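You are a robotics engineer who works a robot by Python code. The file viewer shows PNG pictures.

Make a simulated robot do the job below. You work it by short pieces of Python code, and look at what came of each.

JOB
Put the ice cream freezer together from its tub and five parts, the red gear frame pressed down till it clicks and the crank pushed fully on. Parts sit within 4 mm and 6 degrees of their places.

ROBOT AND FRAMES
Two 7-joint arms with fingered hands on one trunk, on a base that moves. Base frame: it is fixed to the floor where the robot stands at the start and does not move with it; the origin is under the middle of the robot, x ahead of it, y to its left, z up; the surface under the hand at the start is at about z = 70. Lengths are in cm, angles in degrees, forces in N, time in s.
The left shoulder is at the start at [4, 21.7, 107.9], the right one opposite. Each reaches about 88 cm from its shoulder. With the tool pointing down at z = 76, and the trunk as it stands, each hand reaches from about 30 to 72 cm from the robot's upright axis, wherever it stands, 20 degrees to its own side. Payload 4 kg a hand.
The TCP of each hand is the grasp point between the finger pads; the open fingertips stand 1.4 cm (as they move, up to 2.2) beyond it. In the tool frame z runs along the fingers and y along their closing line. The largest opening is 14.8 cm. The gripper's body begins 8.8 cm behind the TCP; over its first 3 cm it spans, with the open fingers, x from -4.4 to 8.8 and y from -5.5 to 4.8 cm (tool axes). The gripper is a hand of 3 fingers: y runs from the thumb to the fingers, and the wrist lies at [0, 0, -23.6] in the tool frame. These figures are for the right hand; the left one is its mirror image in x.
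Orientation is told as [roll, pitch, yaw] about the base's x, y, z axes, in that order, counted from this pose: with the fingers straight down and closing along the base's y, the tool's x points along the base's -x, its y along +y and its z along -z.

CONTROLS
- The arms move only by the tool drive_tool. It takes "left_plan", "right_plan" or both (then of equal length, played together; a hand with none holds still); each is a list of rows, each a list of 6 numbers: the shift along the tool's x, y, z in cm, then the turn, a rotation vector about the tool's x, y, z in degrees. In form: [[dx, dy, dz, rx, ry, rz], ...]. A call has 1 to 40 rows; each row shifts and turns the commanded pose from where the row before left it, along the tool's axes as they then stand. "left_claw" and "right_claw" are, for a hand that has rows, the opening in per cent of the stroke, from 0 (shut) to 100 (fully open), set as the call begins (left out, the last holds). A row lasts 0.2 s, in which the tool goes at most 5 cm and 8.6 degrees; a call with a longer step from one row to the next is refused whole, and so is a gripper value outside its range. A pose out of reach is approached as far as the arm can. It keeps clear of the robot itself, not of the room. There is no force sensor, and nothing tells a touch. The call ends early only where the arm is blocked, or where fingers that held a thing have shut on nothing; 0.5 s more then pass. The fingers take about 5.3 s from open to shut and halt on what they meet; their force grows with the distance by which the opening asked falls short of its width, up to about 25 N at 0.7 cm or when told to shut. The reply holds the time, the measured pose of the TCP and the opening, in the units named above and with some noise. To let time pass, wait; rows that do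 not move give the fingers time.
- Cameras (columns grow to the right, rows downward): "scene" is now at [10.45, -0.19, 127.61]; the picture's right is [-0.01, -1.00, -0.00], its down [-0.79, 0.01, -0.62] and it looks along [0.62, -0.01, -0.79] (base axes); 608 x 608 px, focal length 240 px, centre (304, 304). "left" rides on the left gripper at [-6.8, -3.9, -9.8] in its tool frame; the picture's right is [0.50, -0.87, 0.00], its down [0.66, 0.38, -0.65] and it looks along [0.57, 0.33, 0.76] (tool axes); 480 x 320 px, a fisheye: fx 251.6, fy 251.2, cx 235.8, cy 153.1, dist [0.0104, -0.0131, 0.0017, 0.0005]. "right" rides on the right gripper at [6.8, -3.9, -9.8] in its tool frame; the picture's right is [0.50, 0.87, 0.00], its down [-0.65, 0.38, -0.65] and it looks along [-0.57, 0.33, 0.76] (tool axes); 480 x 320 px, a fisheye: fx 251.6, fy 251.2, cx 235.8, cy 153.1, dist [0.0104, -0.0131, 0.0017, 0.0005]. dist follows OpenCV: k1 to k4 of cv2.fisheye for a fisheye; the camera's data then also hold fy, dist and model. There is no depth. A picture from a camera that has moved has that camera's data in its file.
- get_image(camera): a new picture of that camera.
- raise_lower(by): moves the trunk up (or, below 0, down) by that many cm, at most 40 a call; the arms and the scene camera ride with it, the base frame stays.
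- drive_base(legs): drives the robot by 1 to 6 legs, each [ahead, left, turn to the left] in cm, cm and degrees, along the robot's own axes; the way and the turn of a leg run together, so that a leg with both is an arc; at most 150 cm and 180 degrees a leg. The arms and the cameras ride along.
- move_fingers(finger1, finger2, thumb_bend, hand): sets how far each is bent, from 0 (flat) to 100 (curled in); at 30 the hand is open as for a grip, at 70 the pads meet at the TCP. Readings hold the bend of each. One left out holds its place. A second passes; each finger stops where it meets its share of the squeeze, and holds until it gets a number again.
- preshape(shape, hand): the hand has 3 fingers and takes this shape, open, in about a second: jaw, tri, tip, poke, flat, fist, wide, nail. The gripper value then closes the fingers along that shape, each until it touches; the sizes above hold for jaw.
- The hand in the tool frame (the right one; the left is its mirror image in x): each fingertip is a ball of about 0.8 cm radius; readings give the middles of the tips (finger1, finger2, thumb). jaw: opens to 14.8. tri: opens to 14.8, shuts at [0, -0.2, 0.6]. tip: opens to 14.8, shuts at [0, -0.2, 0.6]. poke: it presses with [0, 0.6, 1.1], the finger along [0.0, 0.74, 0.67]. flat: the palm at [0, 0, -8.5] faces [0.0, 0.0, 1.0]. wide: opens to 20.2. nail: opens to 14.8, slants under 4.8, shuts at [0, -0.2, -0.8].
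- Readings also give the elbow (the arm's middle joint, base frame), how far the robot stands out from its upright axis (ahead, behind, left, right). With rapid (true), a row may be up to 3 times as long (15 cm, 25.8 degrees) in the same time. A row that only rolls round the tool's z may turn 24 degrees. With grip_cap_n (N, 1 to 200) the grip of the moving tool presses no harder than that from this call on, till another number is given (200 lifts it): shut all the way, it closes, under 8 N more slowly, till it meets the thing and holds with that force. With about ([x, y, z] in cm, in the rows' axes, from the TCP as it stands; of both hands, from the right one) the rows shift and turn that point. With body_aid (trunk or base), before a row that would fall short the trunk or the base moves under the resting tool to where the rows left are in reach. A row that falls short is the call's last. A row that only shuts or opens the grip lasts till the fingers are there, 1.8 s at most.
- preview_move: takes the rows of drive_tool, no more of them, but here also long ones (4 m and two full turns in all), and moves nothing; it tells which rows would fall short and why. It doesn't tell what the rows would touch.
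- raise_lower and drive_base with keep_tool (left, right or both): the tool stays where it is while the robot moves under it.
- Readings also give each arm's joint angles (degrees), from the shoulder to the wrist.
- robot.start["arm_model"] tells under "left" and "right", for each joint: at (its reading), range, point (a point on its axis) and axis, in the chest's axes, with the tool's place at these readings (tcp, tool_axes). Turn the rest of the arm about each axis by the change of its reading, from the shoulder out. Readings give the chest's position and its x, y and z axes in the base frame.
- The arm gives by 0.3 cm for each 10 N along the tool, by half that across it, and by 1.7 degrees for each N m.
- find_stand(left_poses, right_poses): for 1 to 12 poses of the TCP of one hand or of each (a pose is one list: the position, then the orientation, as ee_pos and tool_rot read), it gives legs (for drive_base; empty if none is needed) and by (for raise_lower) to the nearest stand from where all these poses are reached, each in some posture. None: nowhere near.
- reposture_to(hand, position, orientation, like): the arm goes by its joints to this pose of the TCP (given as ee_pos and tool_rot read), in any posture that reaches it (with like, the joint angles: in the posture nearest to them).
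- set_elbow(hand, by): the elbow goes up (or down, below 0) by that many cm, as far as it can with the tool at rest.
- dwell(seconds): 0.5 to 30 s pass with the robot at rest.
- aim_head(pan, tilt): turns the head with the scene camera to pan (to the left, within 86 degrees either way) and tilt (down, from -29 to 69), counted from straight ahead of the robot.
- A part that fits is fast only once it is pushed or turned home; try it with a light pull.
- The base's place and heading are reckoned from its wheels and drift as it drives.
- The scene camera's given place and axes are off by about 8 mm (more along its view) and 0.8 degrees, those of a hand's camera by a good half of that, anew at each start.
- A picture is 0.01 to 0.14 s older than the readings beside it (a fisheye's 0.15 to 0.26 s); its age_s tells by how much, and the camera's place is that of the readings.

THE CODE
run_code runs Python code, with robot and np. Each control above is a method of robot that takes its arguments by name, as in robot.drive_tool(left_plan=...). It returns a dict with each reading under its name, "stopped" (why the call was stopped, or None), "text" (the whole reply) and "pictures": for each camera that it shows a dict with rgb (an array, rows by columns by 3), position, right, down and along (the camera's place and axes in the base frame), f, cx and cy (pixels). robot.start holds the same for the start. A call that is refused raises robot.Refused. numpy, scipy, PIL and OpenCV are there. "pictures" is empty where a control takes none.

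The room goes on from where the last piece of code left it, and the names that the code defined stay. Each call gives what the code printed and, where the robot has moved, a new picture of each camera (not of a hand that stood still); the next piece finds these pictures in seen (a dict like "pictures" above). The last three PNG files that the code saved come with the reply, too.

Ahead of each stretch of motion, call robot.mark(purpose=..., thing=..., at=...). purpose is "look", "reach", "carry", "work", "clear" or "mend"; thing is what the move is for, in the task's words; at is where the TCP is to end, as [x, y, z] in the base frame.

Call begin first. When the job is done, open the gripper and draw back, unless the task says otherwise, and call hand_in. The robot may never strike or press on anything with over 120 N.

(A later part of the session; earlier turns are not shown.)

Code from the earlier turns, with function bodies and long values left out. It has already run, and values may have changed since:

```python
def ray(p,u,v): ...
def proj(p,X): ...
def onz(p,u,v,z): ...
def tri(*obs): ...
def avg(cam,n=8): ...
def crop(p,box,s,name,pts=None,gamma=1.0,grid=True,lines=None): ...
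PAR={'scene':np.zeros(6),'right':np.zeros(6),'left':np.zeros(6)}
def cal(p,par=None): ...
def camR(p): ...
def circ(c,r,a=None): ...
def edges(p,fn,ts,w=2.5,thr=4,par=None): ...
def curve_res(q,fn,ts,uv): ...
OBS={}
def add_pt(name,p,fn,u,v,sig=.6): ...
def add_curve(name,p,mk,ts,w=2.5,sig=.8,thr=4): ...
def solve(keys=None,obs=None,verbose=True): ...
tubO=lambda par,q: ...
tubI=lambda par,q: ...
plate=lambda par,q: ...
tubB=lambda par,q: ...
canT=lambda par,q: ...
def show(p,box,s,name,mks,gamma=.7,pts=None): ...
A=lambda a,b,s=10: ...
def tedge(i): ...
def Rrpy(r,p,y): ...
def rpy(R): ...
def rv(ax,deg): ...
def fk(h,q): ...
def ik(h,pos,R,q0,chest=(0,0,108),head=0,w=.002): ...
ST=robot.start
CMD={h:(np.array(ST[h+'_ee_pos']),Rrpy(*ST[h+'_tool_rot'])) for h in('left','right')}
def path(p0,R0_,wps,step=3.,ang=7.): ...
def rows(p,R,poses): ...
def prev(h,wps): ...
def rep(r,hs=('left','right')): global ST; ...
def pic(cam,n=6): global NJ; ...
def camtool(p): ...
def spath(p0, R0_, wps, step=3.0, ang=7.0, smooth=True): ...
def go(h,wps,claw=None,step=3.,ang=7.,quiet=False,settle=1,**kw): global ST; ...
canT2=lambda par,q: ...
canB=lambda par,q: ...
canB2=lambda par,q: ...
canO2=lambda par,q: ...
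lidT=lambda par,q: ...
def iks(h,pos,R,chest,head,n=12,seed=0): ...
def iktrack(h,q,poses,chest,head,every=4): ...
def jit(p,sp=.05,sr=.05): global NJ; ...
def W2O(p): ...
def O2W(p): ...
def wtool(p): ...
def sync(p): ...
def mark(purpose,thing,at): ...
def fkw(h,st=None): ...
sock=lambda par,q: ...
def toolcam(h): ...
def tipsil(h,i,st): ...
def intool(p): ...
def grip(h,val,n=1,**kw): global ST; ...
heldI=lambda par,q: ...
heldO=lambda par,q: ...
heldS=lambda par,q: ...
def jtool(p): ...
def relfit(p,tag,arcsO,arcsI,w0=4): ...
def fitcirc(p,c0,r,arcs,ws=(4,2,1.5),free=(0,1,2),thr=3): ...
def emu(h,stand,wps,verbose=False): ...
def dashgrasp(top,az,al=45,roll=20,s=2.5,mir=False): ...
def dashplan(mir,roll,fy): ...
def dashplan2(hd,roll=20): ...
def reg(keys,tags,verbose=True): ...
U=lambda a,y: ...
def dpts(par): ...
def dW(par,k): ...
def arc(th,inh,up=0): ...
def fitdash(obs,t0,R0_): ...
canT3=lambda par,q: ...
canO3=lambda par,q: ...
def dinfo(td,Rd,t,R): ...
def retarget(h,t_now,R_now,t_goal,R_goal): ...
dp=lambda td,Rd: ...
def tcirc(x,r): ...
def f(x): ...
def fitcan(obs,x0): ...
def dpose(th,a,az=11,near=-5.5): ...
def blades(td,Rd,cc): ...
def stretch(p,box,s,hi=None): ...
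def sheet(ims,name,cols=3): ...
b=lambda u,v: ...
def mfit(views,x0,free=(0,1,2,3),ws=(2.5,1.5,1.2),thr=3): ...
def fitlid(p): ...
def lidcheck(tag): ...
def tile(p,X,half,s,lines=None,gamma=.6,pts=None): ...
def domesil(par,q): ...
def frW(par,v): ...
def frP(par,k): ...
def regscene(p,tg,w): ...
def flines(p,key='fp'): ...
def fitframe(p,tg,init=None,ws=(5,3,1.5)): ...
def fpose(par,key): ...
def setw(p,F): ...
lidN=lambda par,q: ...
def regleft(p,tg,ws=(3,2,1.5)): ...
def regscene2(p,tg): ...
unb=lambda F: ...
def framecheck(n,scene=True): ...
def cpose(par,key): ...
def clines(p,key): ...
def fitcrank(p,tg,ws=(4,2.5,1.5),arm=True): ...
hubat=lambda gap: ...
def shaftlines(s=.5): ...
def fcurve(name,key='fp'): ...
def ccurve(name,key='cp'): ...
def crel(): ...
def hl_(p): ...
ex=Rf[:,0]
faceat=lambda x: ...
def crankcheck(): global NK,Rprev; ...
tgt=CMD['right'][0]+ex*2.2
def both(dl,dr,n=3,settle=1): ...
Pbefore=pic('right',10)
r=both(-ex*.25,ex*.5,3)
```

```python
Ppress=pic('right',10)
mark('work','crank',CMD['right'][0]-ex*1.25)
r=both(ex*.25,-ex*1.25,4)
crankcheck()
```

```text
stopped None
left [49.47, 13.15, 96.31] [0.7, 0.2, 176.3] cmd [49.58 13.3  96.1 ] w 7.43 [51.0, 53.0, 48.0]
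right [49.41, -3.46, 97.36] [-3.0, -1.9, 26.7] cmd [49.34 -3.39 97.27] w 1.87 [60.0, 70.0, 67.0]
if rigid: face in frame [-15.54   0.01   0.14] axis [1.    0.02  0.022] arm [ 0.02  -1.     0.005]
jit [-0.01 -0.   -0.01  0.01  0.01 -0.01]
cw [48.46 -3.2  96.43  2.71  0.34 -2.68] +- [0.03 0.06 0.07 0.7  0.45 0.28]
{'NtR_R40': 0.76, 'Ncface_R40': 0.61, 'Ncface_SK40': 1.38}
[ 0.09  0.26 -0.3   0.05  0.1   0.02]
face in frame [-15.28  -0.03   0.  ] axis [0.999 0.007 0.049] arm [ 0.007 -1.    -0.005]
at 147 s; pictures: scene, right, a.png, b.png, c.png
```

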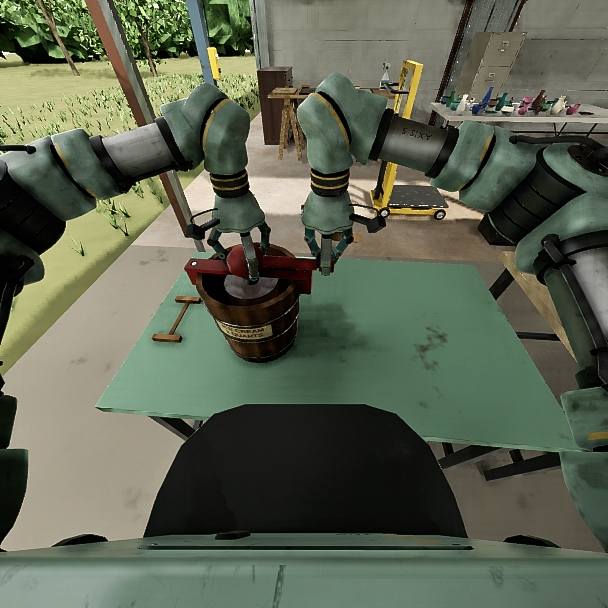

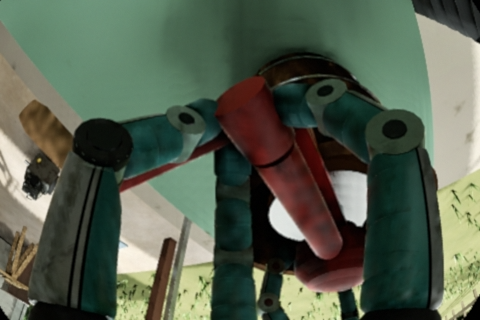

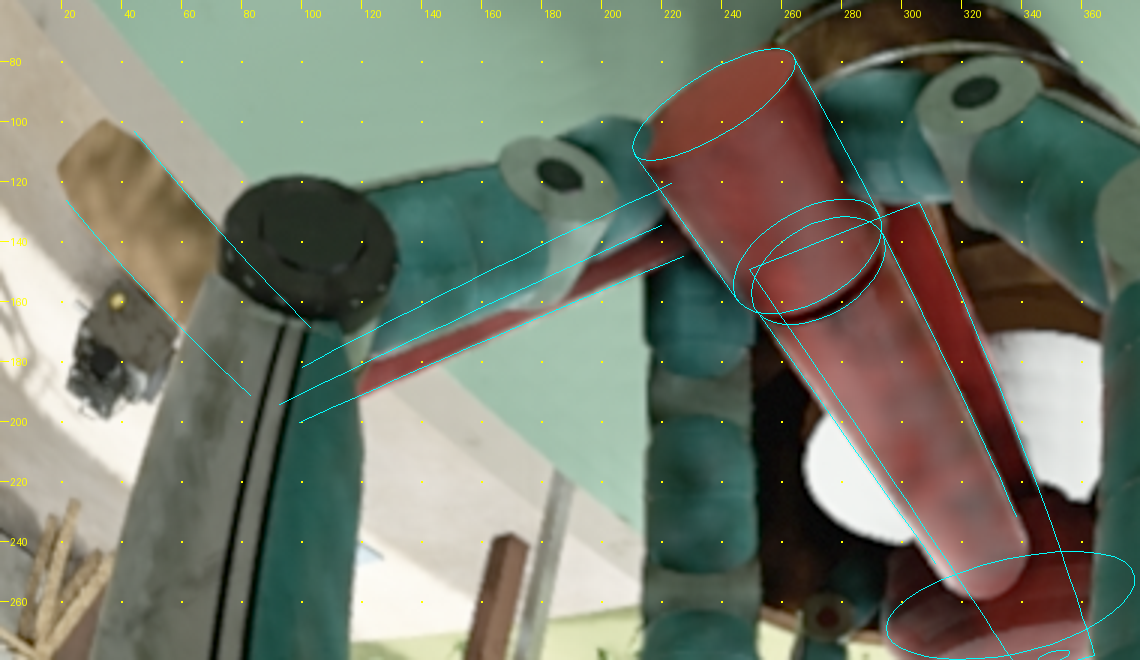

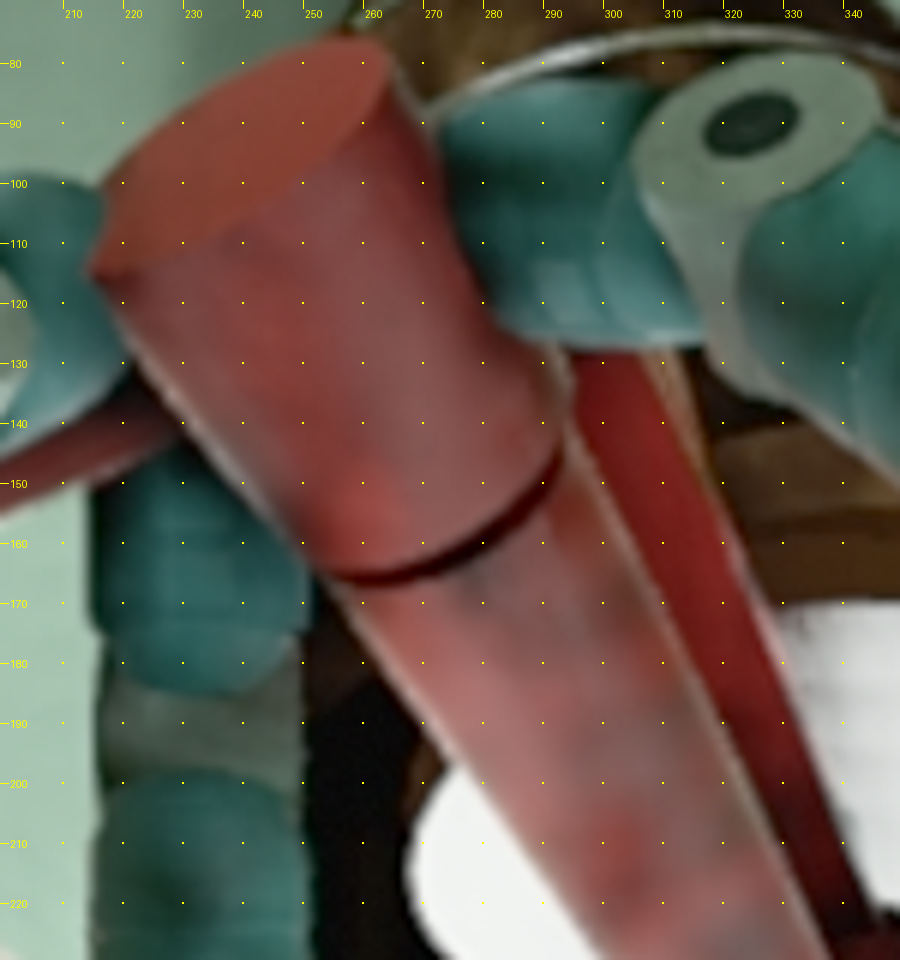

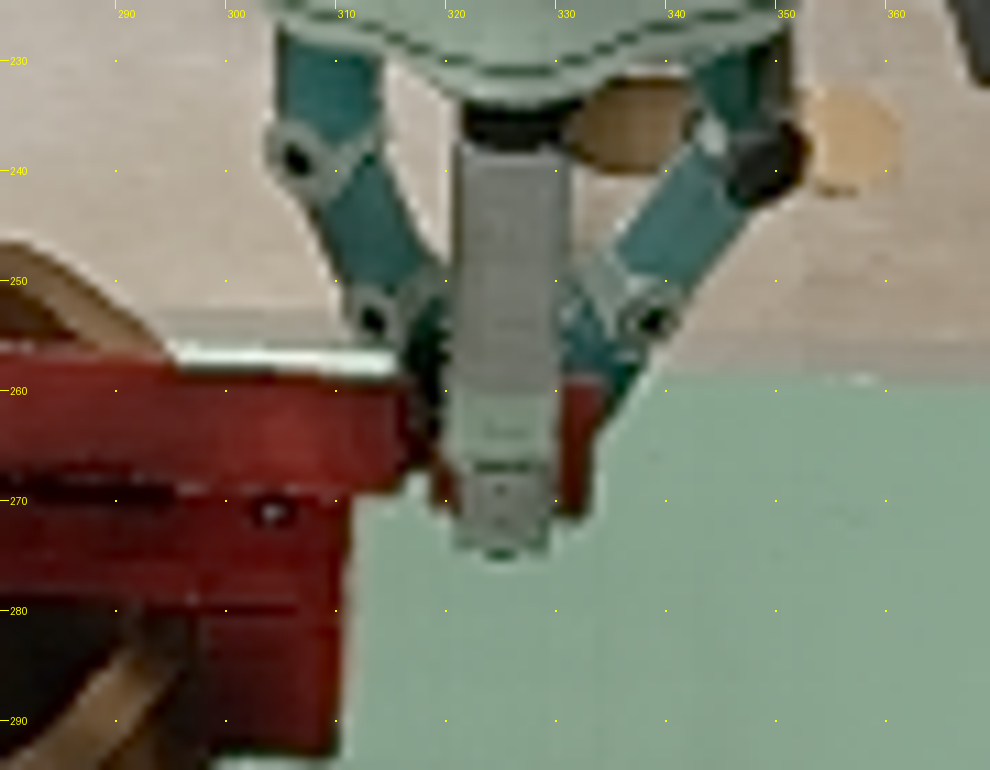

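```python
Ppull=pic('right',10)
from PIL import Image
import cv2
from scipy.ndimage import map_coordinates
ims=[]
for P in (Pbefore,Ppress,Ppull):
    im=np.asarray(P['rgb'],float)
    c=im[120:190,235:315]; c=cv2.resize(c,None,fx=6,fy=6,interpolation=cv2.INTER_CUBIC)
    ims.append((255*(np.clip(c,0,255)/255)**.6).astype(np.uint8))
    out=[]
    for (x0,y0) in ((262,163),(270,160),(278,156),(285,150)):
        d=np.array([.5,.866]); ts=np.arange(-9,9.01,.25)
        pr=map_coordinates(im[...,0],[y0+ts*d[1],x0+ts*d[0]],order=1)
        i=pr.argmin(); a=pr[max(i-20,0):max(i-14,1)].mean(); b=pr[i+14:i+20].mean() if i+15<len(pr) else pr[-1]
        base=np.where(np.arange(len(ts))<i,a,b); m=abs(ts-ts[i])<3.5
        out.append((round(ts[i],2),round(((1-(pr-12)/(base-12))[m]).sum()*.25,2),round(pr.min())))
    print(out)
Image.fromarray(np.hstack(ims)).save('a.png')
print(Ppull.keys())
for P in (Pbefore,Ppress,Ppull): print({k:np.round(v,3) for k,v in P.items() if k in('position','tcp','ee')})
```

```text
[(np.float64(1.25), np.float64(1.97), 46), (np.float64(2.25), np.float64(2.66), 26), (np.float64(2.25), np.float64(3.23), 16), (np.float64(2.25), np.float64(2.61), 25)]
[(np.float64(-1.25), np.float64(2.3), 36), (np.float64(-0.75), np.float64(2.83), 27), (np.float64(-1.0), np.float64(2.82), 25), (np.float64(-1.0), np.float64(3.1), 22)]
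[(np.float64(3.5), np.float64(3.66), 19), (np.float64(4.5), np.float64(4.53), 7), (np.float64(4.5), np.float64(4.87), 7), (np.float64(4.0), np.float64(4.06), 17)]
dict_keys(['position', 'right', 'down', 'along', 'f', 'cx', 'cy', 'fy', 'dist', 'model', 'age_s', 'rgb', 'f32', 'cam', 'ep', 'st'])
{'position': array([ 44.69,  -9.24, 107.17])}
{'position': array([ 44.66,  -9.13, 107.16])}
{'position': array([ 44.58,  -9.64, 107.22])}
at 147 s; pictures: a.png
```

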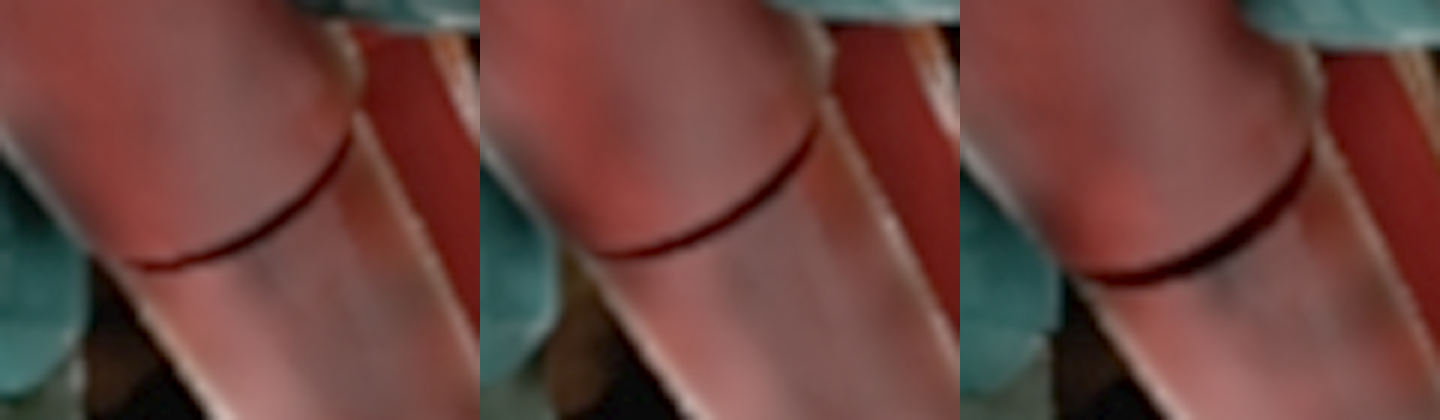

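```python
def seam(P):
    im=np.asarray(P['rgb'],float); out=[]
    for (x0,y0) in ((262,163),(270,160),(278,156),(285,150)):
        d=np.array([.5,.866]); ts=np.arange(-16,22.01,.25)
        pr=map_coordinates(im[...,0],[y0+ts*d[1],x0+ts*d[0]],order=1)
        i=pr.argmin(); th=(pr[i]+np.median(pr))/2
        a=i
        while a>0 and pr[a]<th: a-=1
        b=i
        while b<len(pr)-1 and pr[b]<th: b+=1
        out.append((float(ts[a]),float(ts[b]),float(ts[b]-ts[a]),int(pr[i])))
    return out
mark('work','crank',CMD['right'][0]-ex*.3)
r=both(ex*.12,-ex*.3,2)
p,s=crankcheck(); Ppull2=p
for P in (Pbefore,Ppress,Ppull,Ppull2): print(seam(P))
```

```text
stopped None
left [49.47, 13.16, 96.31] [0.7, 0.2, 176.3] cmd [49.59 13.42 96.1 ] w 7.42 [51.0, 53.0, 48.0]
right [49.42, -3.9, 97.35] [-3.0, -1.9, 26.7] cmd [49.32 -3.69 97.27] w 1.86 [60.0, 70.0, 67.0]
if rigid: face in frame [-15.74  -0.12  -0.17] axis [0.999 0.008 0.048] arm [ 0.008 -1.    -0.006]
jit [ 0.   -0.01 -0.01 -0.01  0.01 -0.  ]
cw [48.38 -3.87 96.68  1.82  1.63 -2.4 ] +- [0.03 0.05 0.06 0.58 0.39 0.28]
{'NcsM_R41': 1.38, 'NchP_R41': 0.66, 'Ncface_SK41': 0.7, 'NcsP_SK41': 1.0, 'NcsM_SK41': 1.17}
[-0.02  0.12 -0.01  0.04  0.07  0.05]
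face in frame [-15.95   0.02   0.23] axis [0.999 0.011 0.033] arm [ 0.012 -1.    -0.027]
[(-0.5, 2.75, 3.25, 46), (0.25, 3.75, 3.5, 25), (0.25, 4.25, 4.0, 16), (0.75, 4.25, 3.5, 25)]
[(-3.0, 0.75, 3.75, 35), (-2.25, 1.0, 3.25, 27), (-2.5, 0.75, 3.25, 24), (-2.75, 1.25, 4.0, 21)]
[(1.5, 5.5, 4.0, 18), (2.25, 7.25, 5.0, 7), (2.0, 7.0, 5.0, 6), (1.75, 6.75, 5.0, 16)]
[(1.75, 12.75, 11.0, 2), (2.25, 14.5, 12.25, 3), (1.75, 13.25, 11.5, 5), (1.75, 14.25, 12.5, 2)]
at 147 s; pictures: scene, right, a.png, b.png, c.png
```

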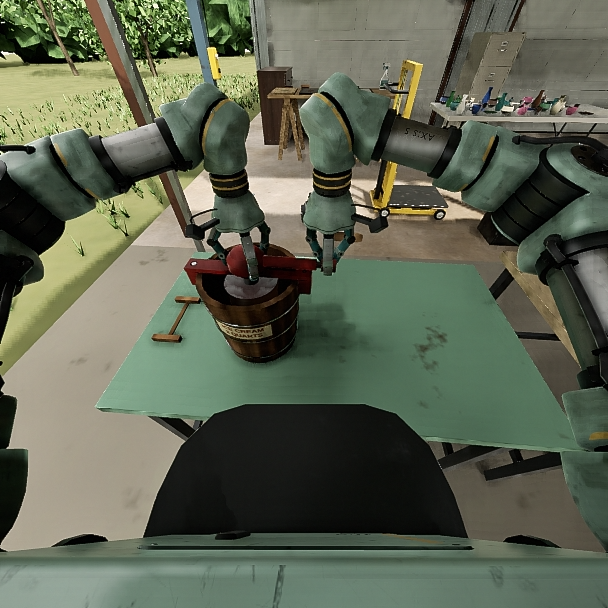

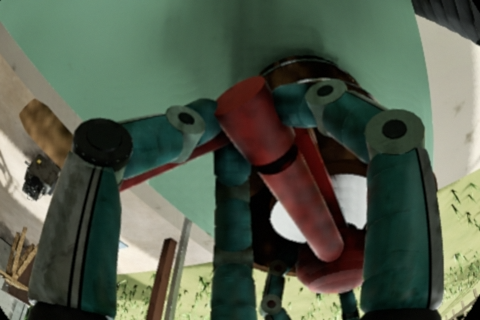

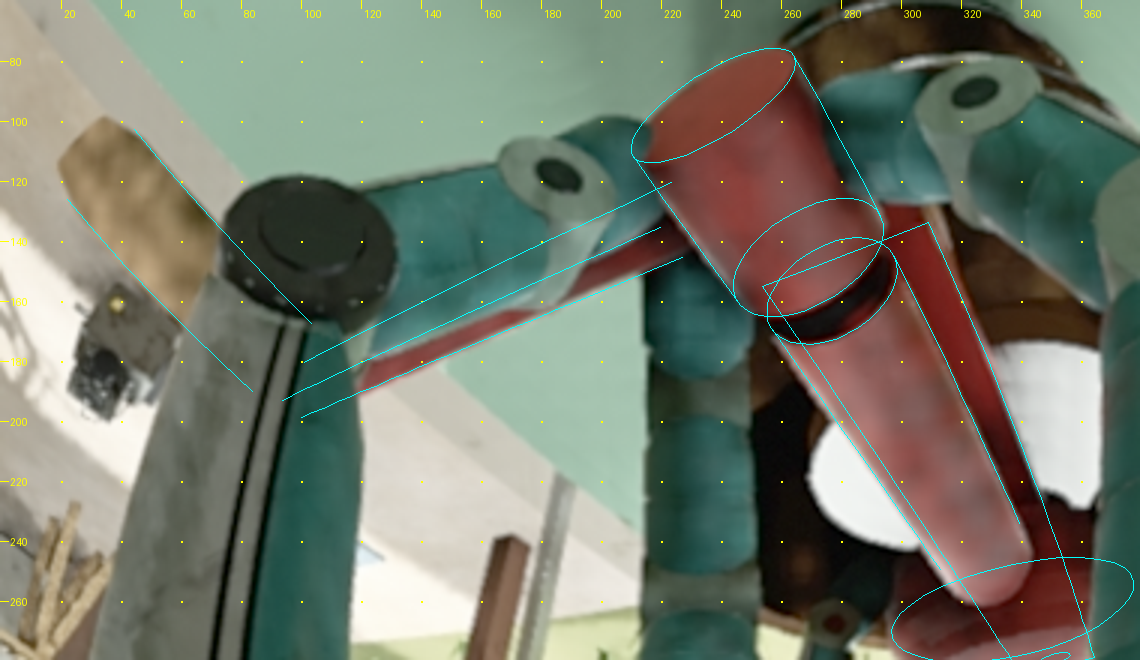

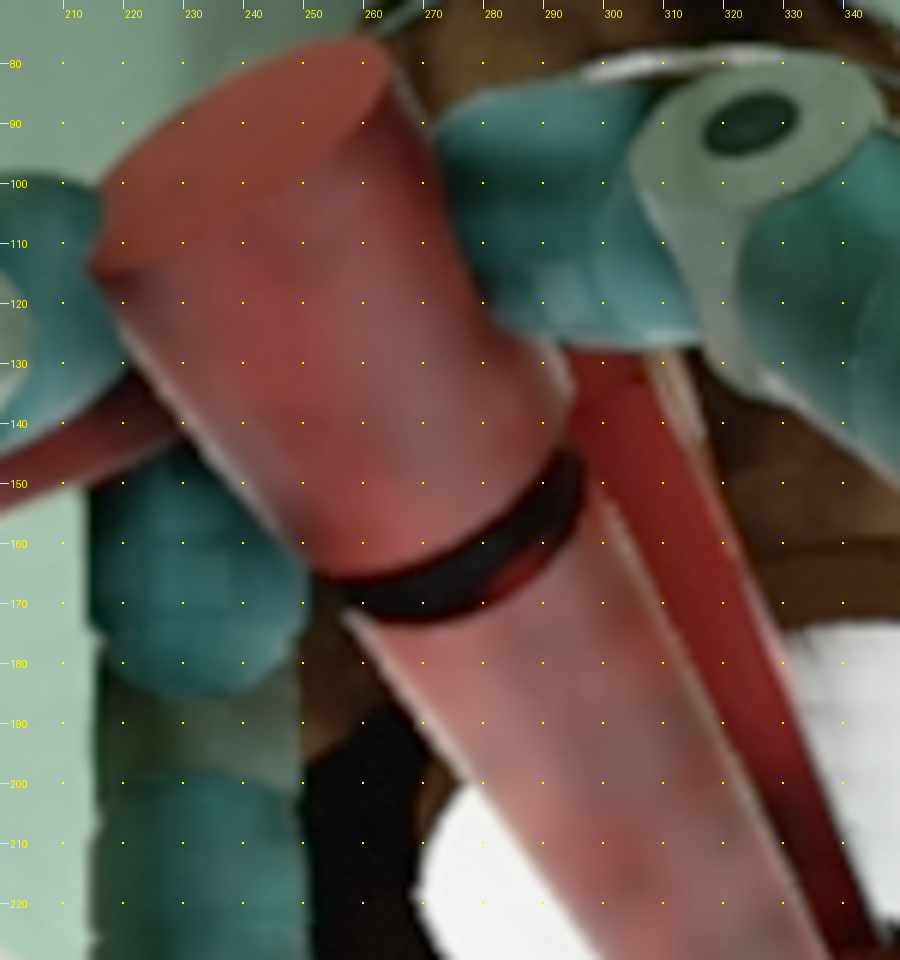

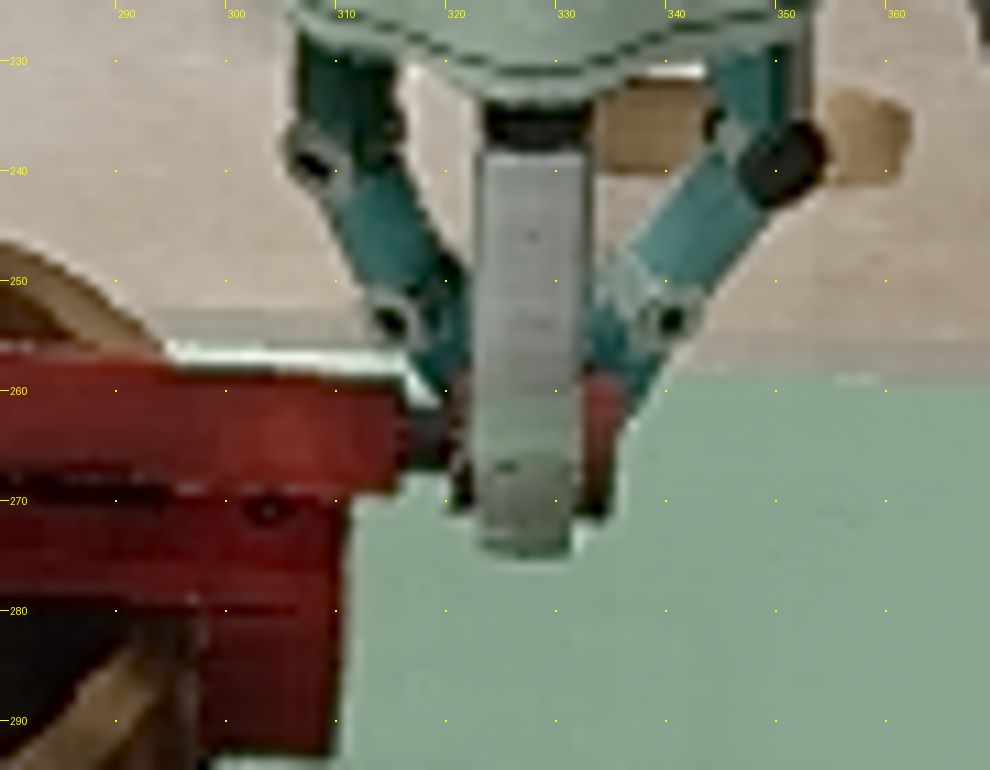

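```python
SS=[OBS['tubI_SK%d'%i][0] for i in range(37,42)]
def gray(p):
    g=np.asarray(p['f32'] if 'f32' in p else p['rgb'],np.float32).mean(2); return cv2.GaussianBlur(g,(0,0),.8)
def shift(a,b,box):
    x0,y0,x1,y1=box; W=np.array([[1,0,x0],[0,1,y0]],np.float32)
    try:
        cc,W=cv2.findTransformECC(a[y0:y1,x0:x1].copy(),b,W,cv2.MOTION_TRANSLATION,(3,200,1e-6),None,1)
        return np.round([W[0,2]-x0,W[1,2]-y0],2)
    except Exception as e: return np.array([np.nan]*2)
boxes=dict(bgcab=(470,30,530,95),cart=(385,175,450,225),stand=(148,292,200,346),stain=(405,325,450,370),tubbase=(225,340,300,368),label=(212,318,280,345),tubtop=(272,240,300,256),frameL=(180,253,205,285),frameR=(296,274,316,298),rhand=(300,165,350,200),lhand=(205,165,250,200))
G=[gray(s) for s in SS]
for k,b in boxes.items(): print('%8s'%k,*[shift(G[0],g,b) for g in G[1:]])
```

```text
bgcab [-0.2  -0.06] [-0.22 -0.09] [0.21 0.12] [0.02 0.05]
    cart [-0.07  0.14] [-0.04  0.12] [-0.11  0.15] [-0.16  0.13]
   stand [-0.19  0.01] [-0.28  0.1 ] [ 0.13 -0.07] [-0.01 -0.02]
   stain [-0.26 -0.12] [-0.36 -0.15] [0.21 0.08] [0. 0.]
 tubbase [-0.19 -0.02] [-0.3  -0.12] [ 0.12 -0.08] [0.04 0.02]
   label [-0.37 -0.04] [-0.31 -0.01] [ 0.22 -0.02] [ 0.04 -0.05]
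  tubtop [-0.18  0.05] [-0.39 -0.03] [ 0.31 -0.08] [-0.   -0.07]
  frameL [-0.25  0.11] [-0.46  0.18] [ 0.12 -0.09] [-0.09 -0.04]
  frameR [-0.3  -0.13] [-0.45 -0.16] [ 0.08 -0.15] [ 0.05 -0.18]
   rhand [-13.24  -0.45] [-15.21  -0.42] [-9.39 -0.06] [-7.05  0.08]
   lhand [-0.28  0.06] [0.55 0.1 ] [ 1.11 -0.18] [ 0.63 -0.18]
at 147 s; pictures: none, as the robot has not moved
```

```python
tgt=CMD['right'][0]-ex*2.4
mark('work','crank',tgt)
r=go('right',[(tgt,None)],step=.7)
p,s=crankcheck()
```

```text
t 148.9 stopped None chest [-2.04, -1.92, 107.97] base [-2.59, -1.83, 3.1]
right [49.21, -6.36, 97.16] [-3.0, -1.9, 26.8] cmd [49.19 -6.09 97.28] [-3.  -1.6 27.1] w 1.86 q [102.0, 20.1, -84.0, 90.5, -126.4, 125.7, 93.6] elbow [37.63, -31.04, 115.36] tips [[2.39, 1.09, 0.39], [-0.76, 0.31, 0.48], [0.01, -1.42, 0.54]] bend [60.0, 70.0, 67.0]
if rigid: face in frame [-18.36   0.05   0.22] axis [0.999 0.01  0.035] arm [ 0.011 -1.    -0.028]
jit [-0.   -0.   -0.01 -0.    0.01  0.  ]
cw [48.25 -6.12 96.47  2.34  1.02 -1.57] +- [0.03 0.05 0.05 0.47 0.36 0.27]
{'Ncface_SK42': 0.73, 'NchM_SK42': 0.99, 'Nlid_R42': 0.65}
[-0.03  0.26 -0.11  0.04  0.06  0.08]
face in frame [-18.2    0.05   0.03] axis [0.999 0.026 0.042] arm [ 0.027 -1.    -0.017]
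at 149 s; pictures: scene, right, a.png, b.png, c.png
```

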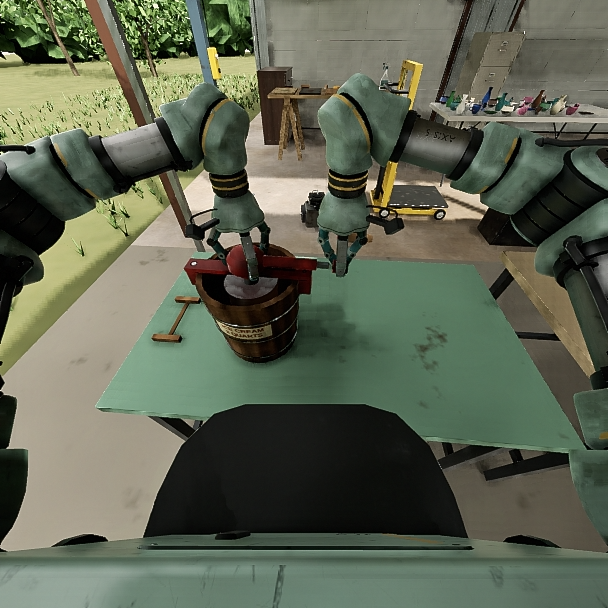

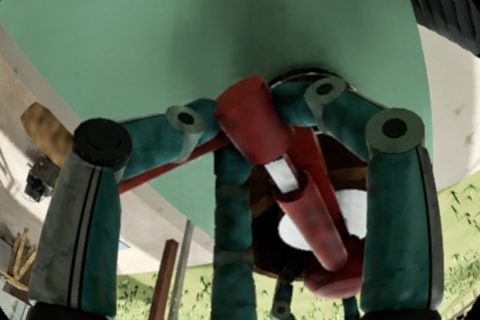

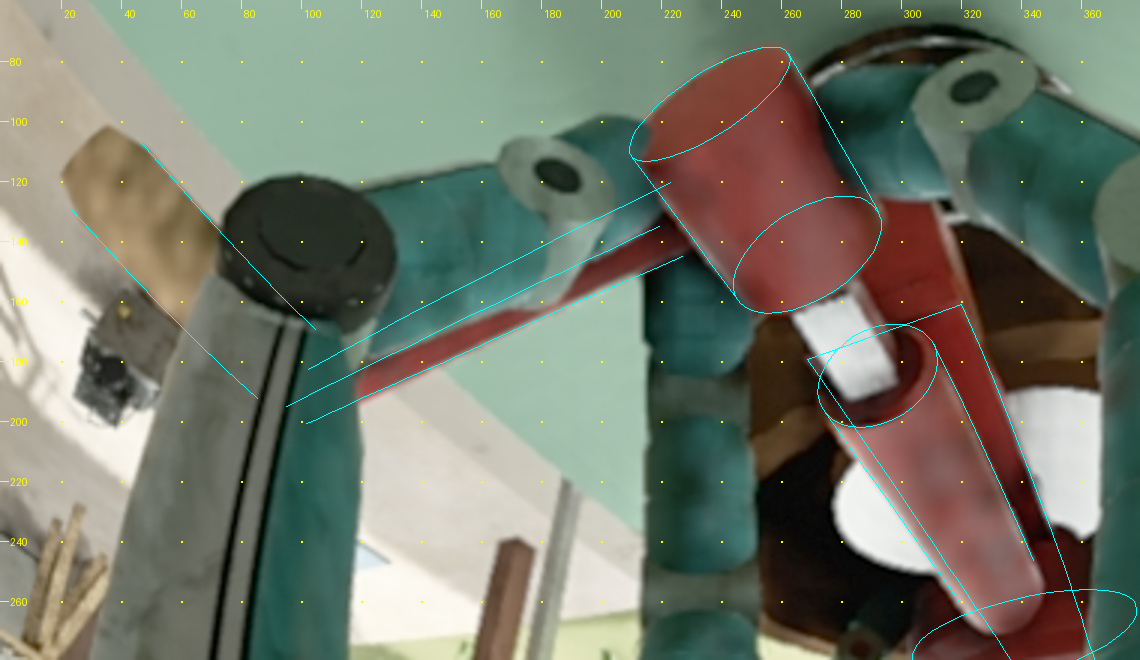

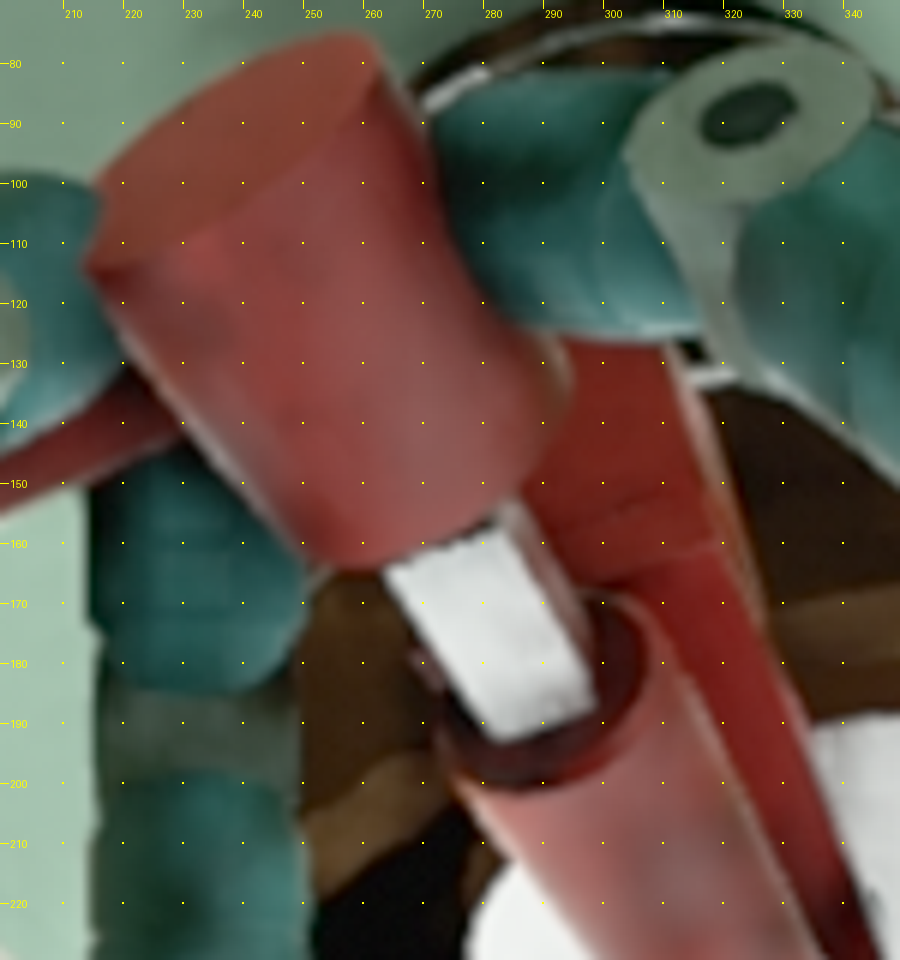

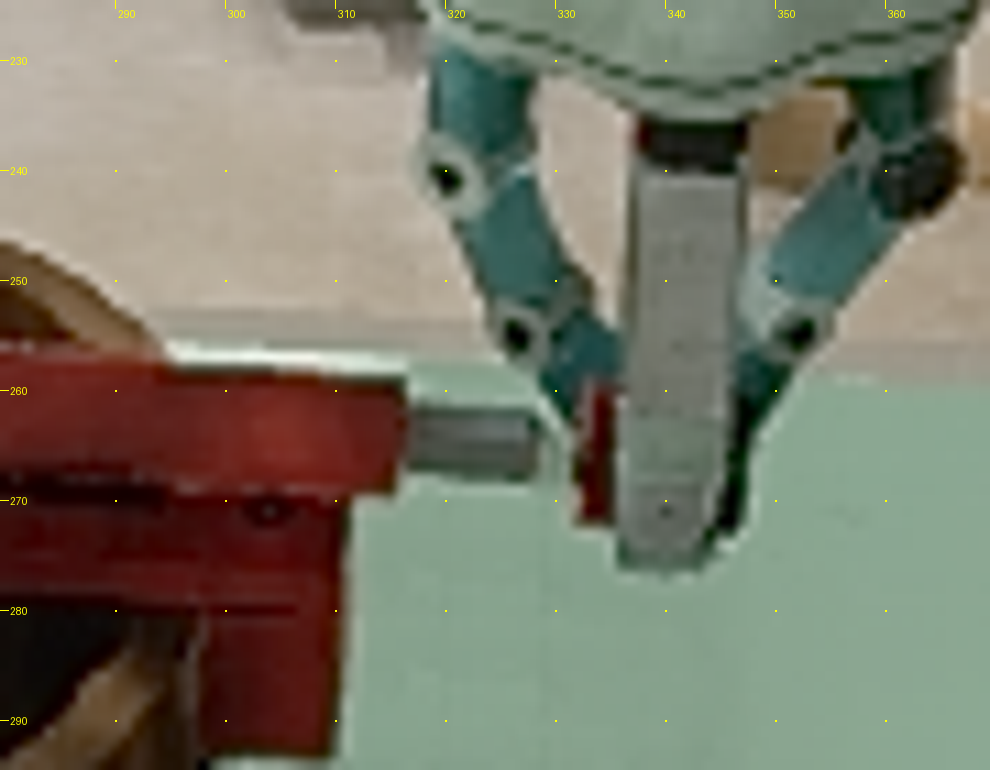

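```python
tf,Rf=fpose(PAR,'fw'); tc,Rc=cpose(PAR,'cw')
face=tc+Rc[:,1]*PAR['cg'][1]
ay=Rf@np.array([1,.006,.010]); ay/=np.linalg.norm(ay); ax=Rf@np.array([0,-1,.004]); ax-=ay*(ax@ay); ax/=np.linalg.norm(ax)
Rg=np.c_[ax,ay,np.cross(ax,ay)]
fa=lambda x: tf+Rf@[x,.02,PAR['fg'][4]-.03]
w1=retarget('right',face,Rc,fa(-17.9),Rg); w2=retarget('right',face,Rc,fa(-16.9),Rg)
print(w1[0],rpy(w1[1]),w2[0])
mark('carry','crank',w2[0])
r=go('right',[w1,w2],step=.3,ang=1.5)
p,s=crankcheck()
```

```text
[49.19369964 -5.77881095 97.28305363] [-5.24474238 -1.69982428 25.95636119] [49.24744942 -4.78025762 97.28156732]
t 151.0 stopped None chest [-2.04, -1.92, 107.97] base [-2.59, -1.83, 3.1]
right [49.28, -4.97, 97.36] [-5.1, -1.8, 25.9] cmd [49.25 -4.78 97.28] [-5.2 -1.7 26. ] w 1.87 q [103.0, 17.2, -85.3, 88.9, -127.4, 126.5, 94.9] elbow [38.22, -29.31, 116.15] tips [[2.34, 1.24, 0.4], [-0.85, 0.3, 0.38], [0.01, -1.42, 0.54]] bend [60.0, 70.0, 66.0]
if rigid: face in frame [-16.89   0.02   0.04] axis [1.    0.012 0.007] arm [ 0.012 -1.     0.   ]
jit [-0.   -0.01 -0.01 -0.    0.01 -0.  ]
cw [48.35 -4.95 96.52  0.51  0.28 -3.5 ] +- [0.03 0.05 0.05 0.45 0.36 0.28]
{'NtR_R43': 0.76, 'NcsM_R43': 0.87}
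[-0.02  0.15 -0.15  0.05  0.09  0.04]
face in frame [-17.02  -0.04   0.03] axis [ 1.    -0.007  0.01 ] arm [-0.007 -1.    -0.004]
at 151 s; pictures: scene, right, a.png, b.png, c.png
```

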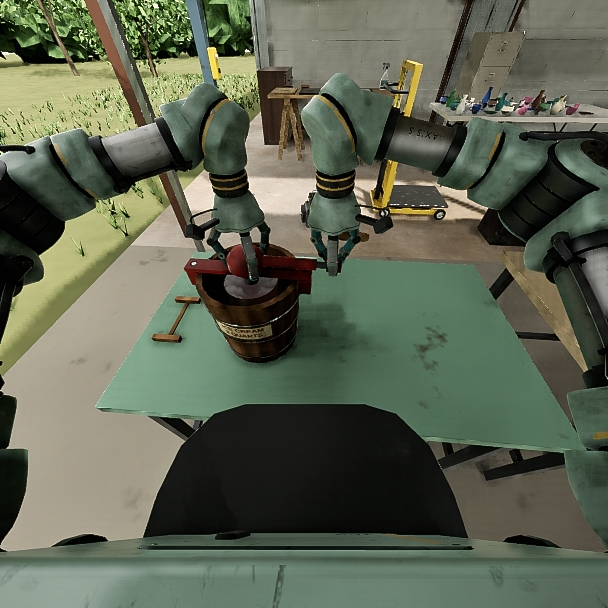

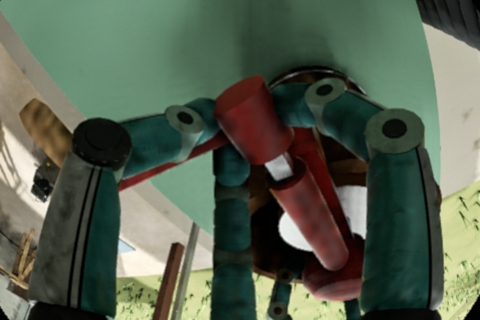

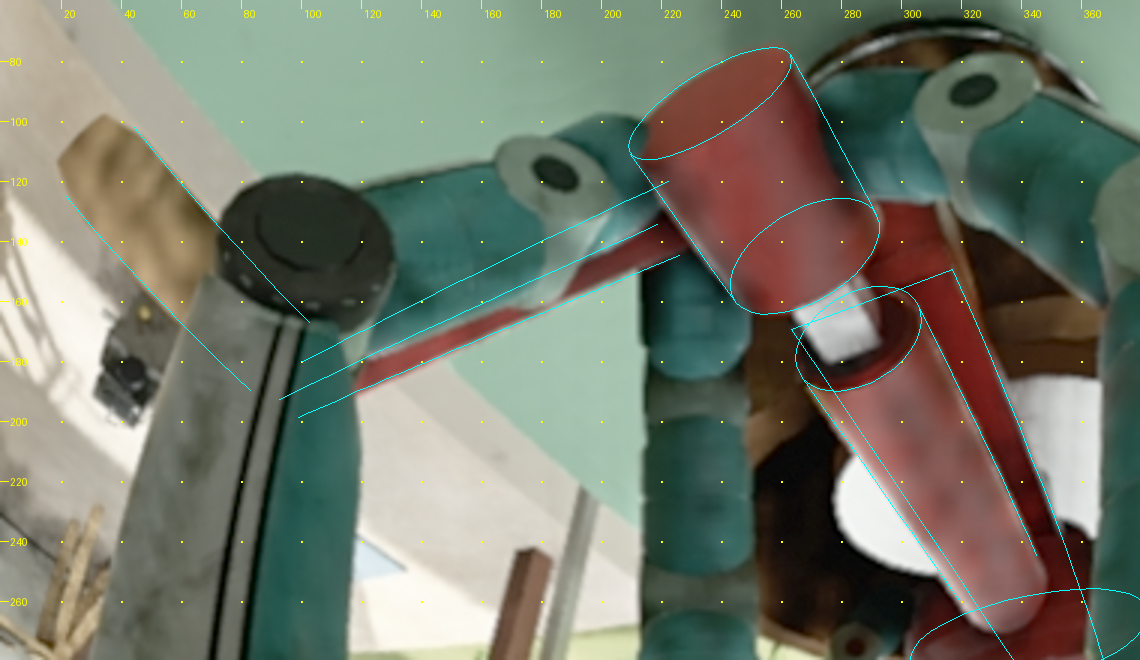

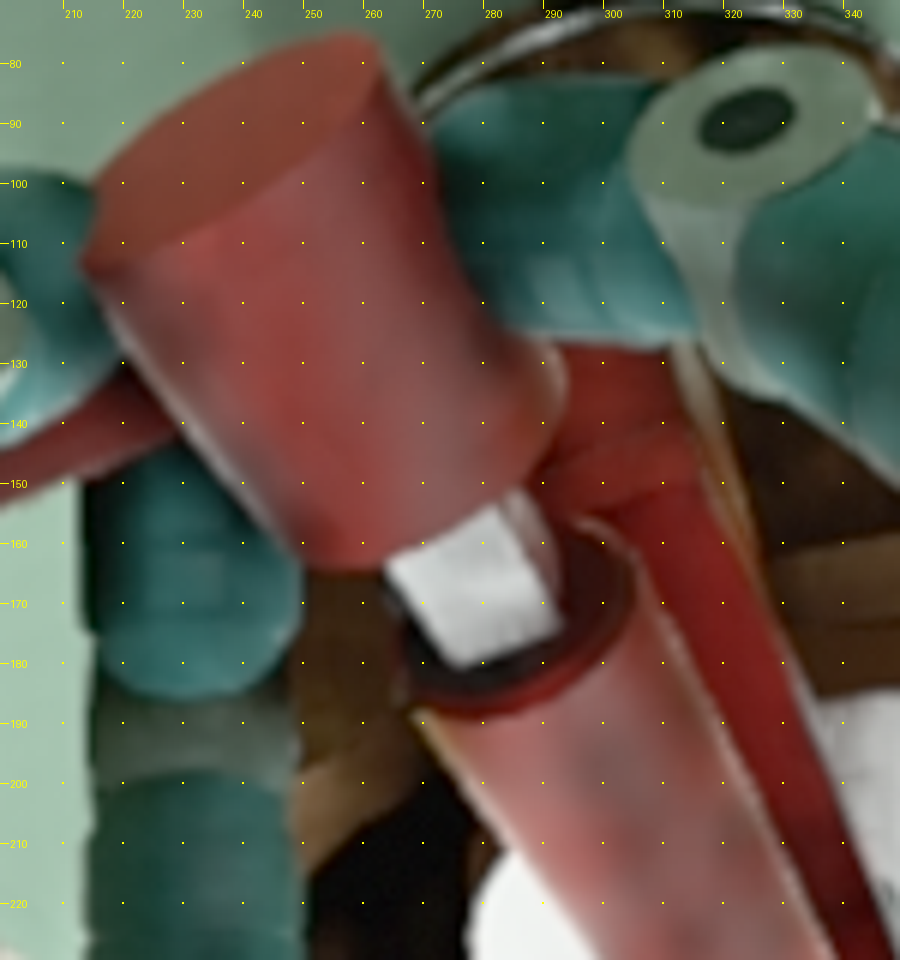

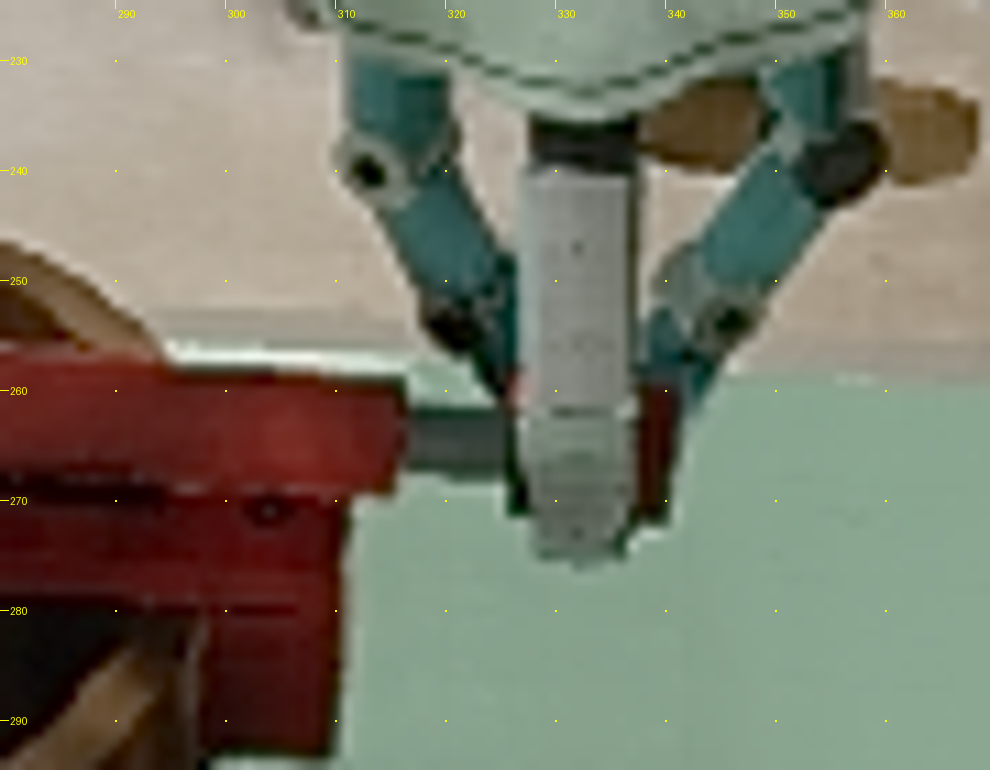

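```python
def both2(dls,drs,settle=1):
    pl=[list(np.r_[CMD['left'][1].T@np.array(d),0,0,0]) for d in dls]+[[0.]*6]*settle
    pr=[list(np.r_[CMD['right'][1].T@np.array(d),0,0,0]) for d in drs]+[[0.]*6]*settle
    global ST
    r=robot.drive_tool(left_plan=[[float(v) for v in q] for q in pl],right_plan=[[float(v) for v in q] for q in pr]); ST=r
    CMD['left']=(CMD['left'][0]+np.sum(dls,0),CMD['left'][1]); CMD['right']=(CMD['right'][0]+np.sum(drs,0),CMD['right'][1])
    print('stopped',r['stopped'])
    if r['stopped']: print(r['text'])
    for h in('left','right'): print(h,r[h+'_ee_pos'],r[h+'_tool_rot'],'cmd',CMD[h][0].round(2),'w',r[h+'_grip_width'],r[h+'_bend'])
    return r
S0=s
mark('work','crank',CMD['right'][0]+ex*3.15)
r=both2([-ex*a for a in(0,0,0,.06,.06,.1,.1,.1,.1)],[ex*a for a in(.3,.45,.45,.4,.35,.35,.3,.3,.25)],2)
p,s=crankcheck(); Ppress2=p
for P in (Ppress,Ppress2): print(seam(P))
for k,b in boxes.items(): print('%8s'%k,shift(gray(S0),gray(s),b))
```

```text
stopped None
left [49.56, 12.83, 96.26] [0.4, 0.3, 176.7] cmd [49.56 12.9  96.1 ] w 7.51 [51.0, 53.0, 47.0]
right [49.47, -2.7, 97.28] [-5.5, -1.5, 25.1] cmd [49.42 -1.63 97.28] w 1.97 [61.0, 71.0, 66.0]
if rigid: face in frame [-14.63  -0.09  -0.03] axis [ 1.    -0.021  0.003] arm [-0.02  -1.    -0.003]
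jit [-0.01 -0.01 -0.01 -0.    0.01  0.  ]
cw [48.55 -2.73 96.42 -1.72 -0.3  -4.01] +- [0.03 0.05 0.07 0.68 0.49 0.36]
{'NtR_R44': 0.71, 'Ncface_SK44': 0.75, 'NcsM_SK44': 0.8, 'NchP_SK44': 1.01}
[-0.09  0.12 -0.05 -0.09  0.03  0.  ]
face in frame [-14.8   -0.13  -0.12] axis [ 0.999 -0.016 -0.029] arm [-0.016 -1.     0.006]
[(-3.0, 0.75, 3.75, 35), (-2.25, 1.0, 3.25, 27), (-2.5, 0.75, 3.25, 24), (-2.75, 1.25, 4.0, 21)]
[(-6.25, -3.0, 3.25, 36), (-6.75, -3.0, 3.75, 31), (-7.75, -3.75, 4.0, 11), (-7.75, -4.25, 3.5, 16)]
   bgcab [-0.2  -0.27]
    cart [-0.37  0.1 ]
   stand [-0.35  0.11]
   stain [-0.51 -0.2 ]
 tubbase [-0.52 -0.18]
   label [-0.46 -0.14]
  tubtop [-0.53 -0.04]
  frameL [-0.67  0.24]
  frameR [-0.81 -0.15]
   rhand [nan nan]
   lhand [0.77 0.37]
at 153 s; pictures: scene, right, a.png, b.png, c.png
```

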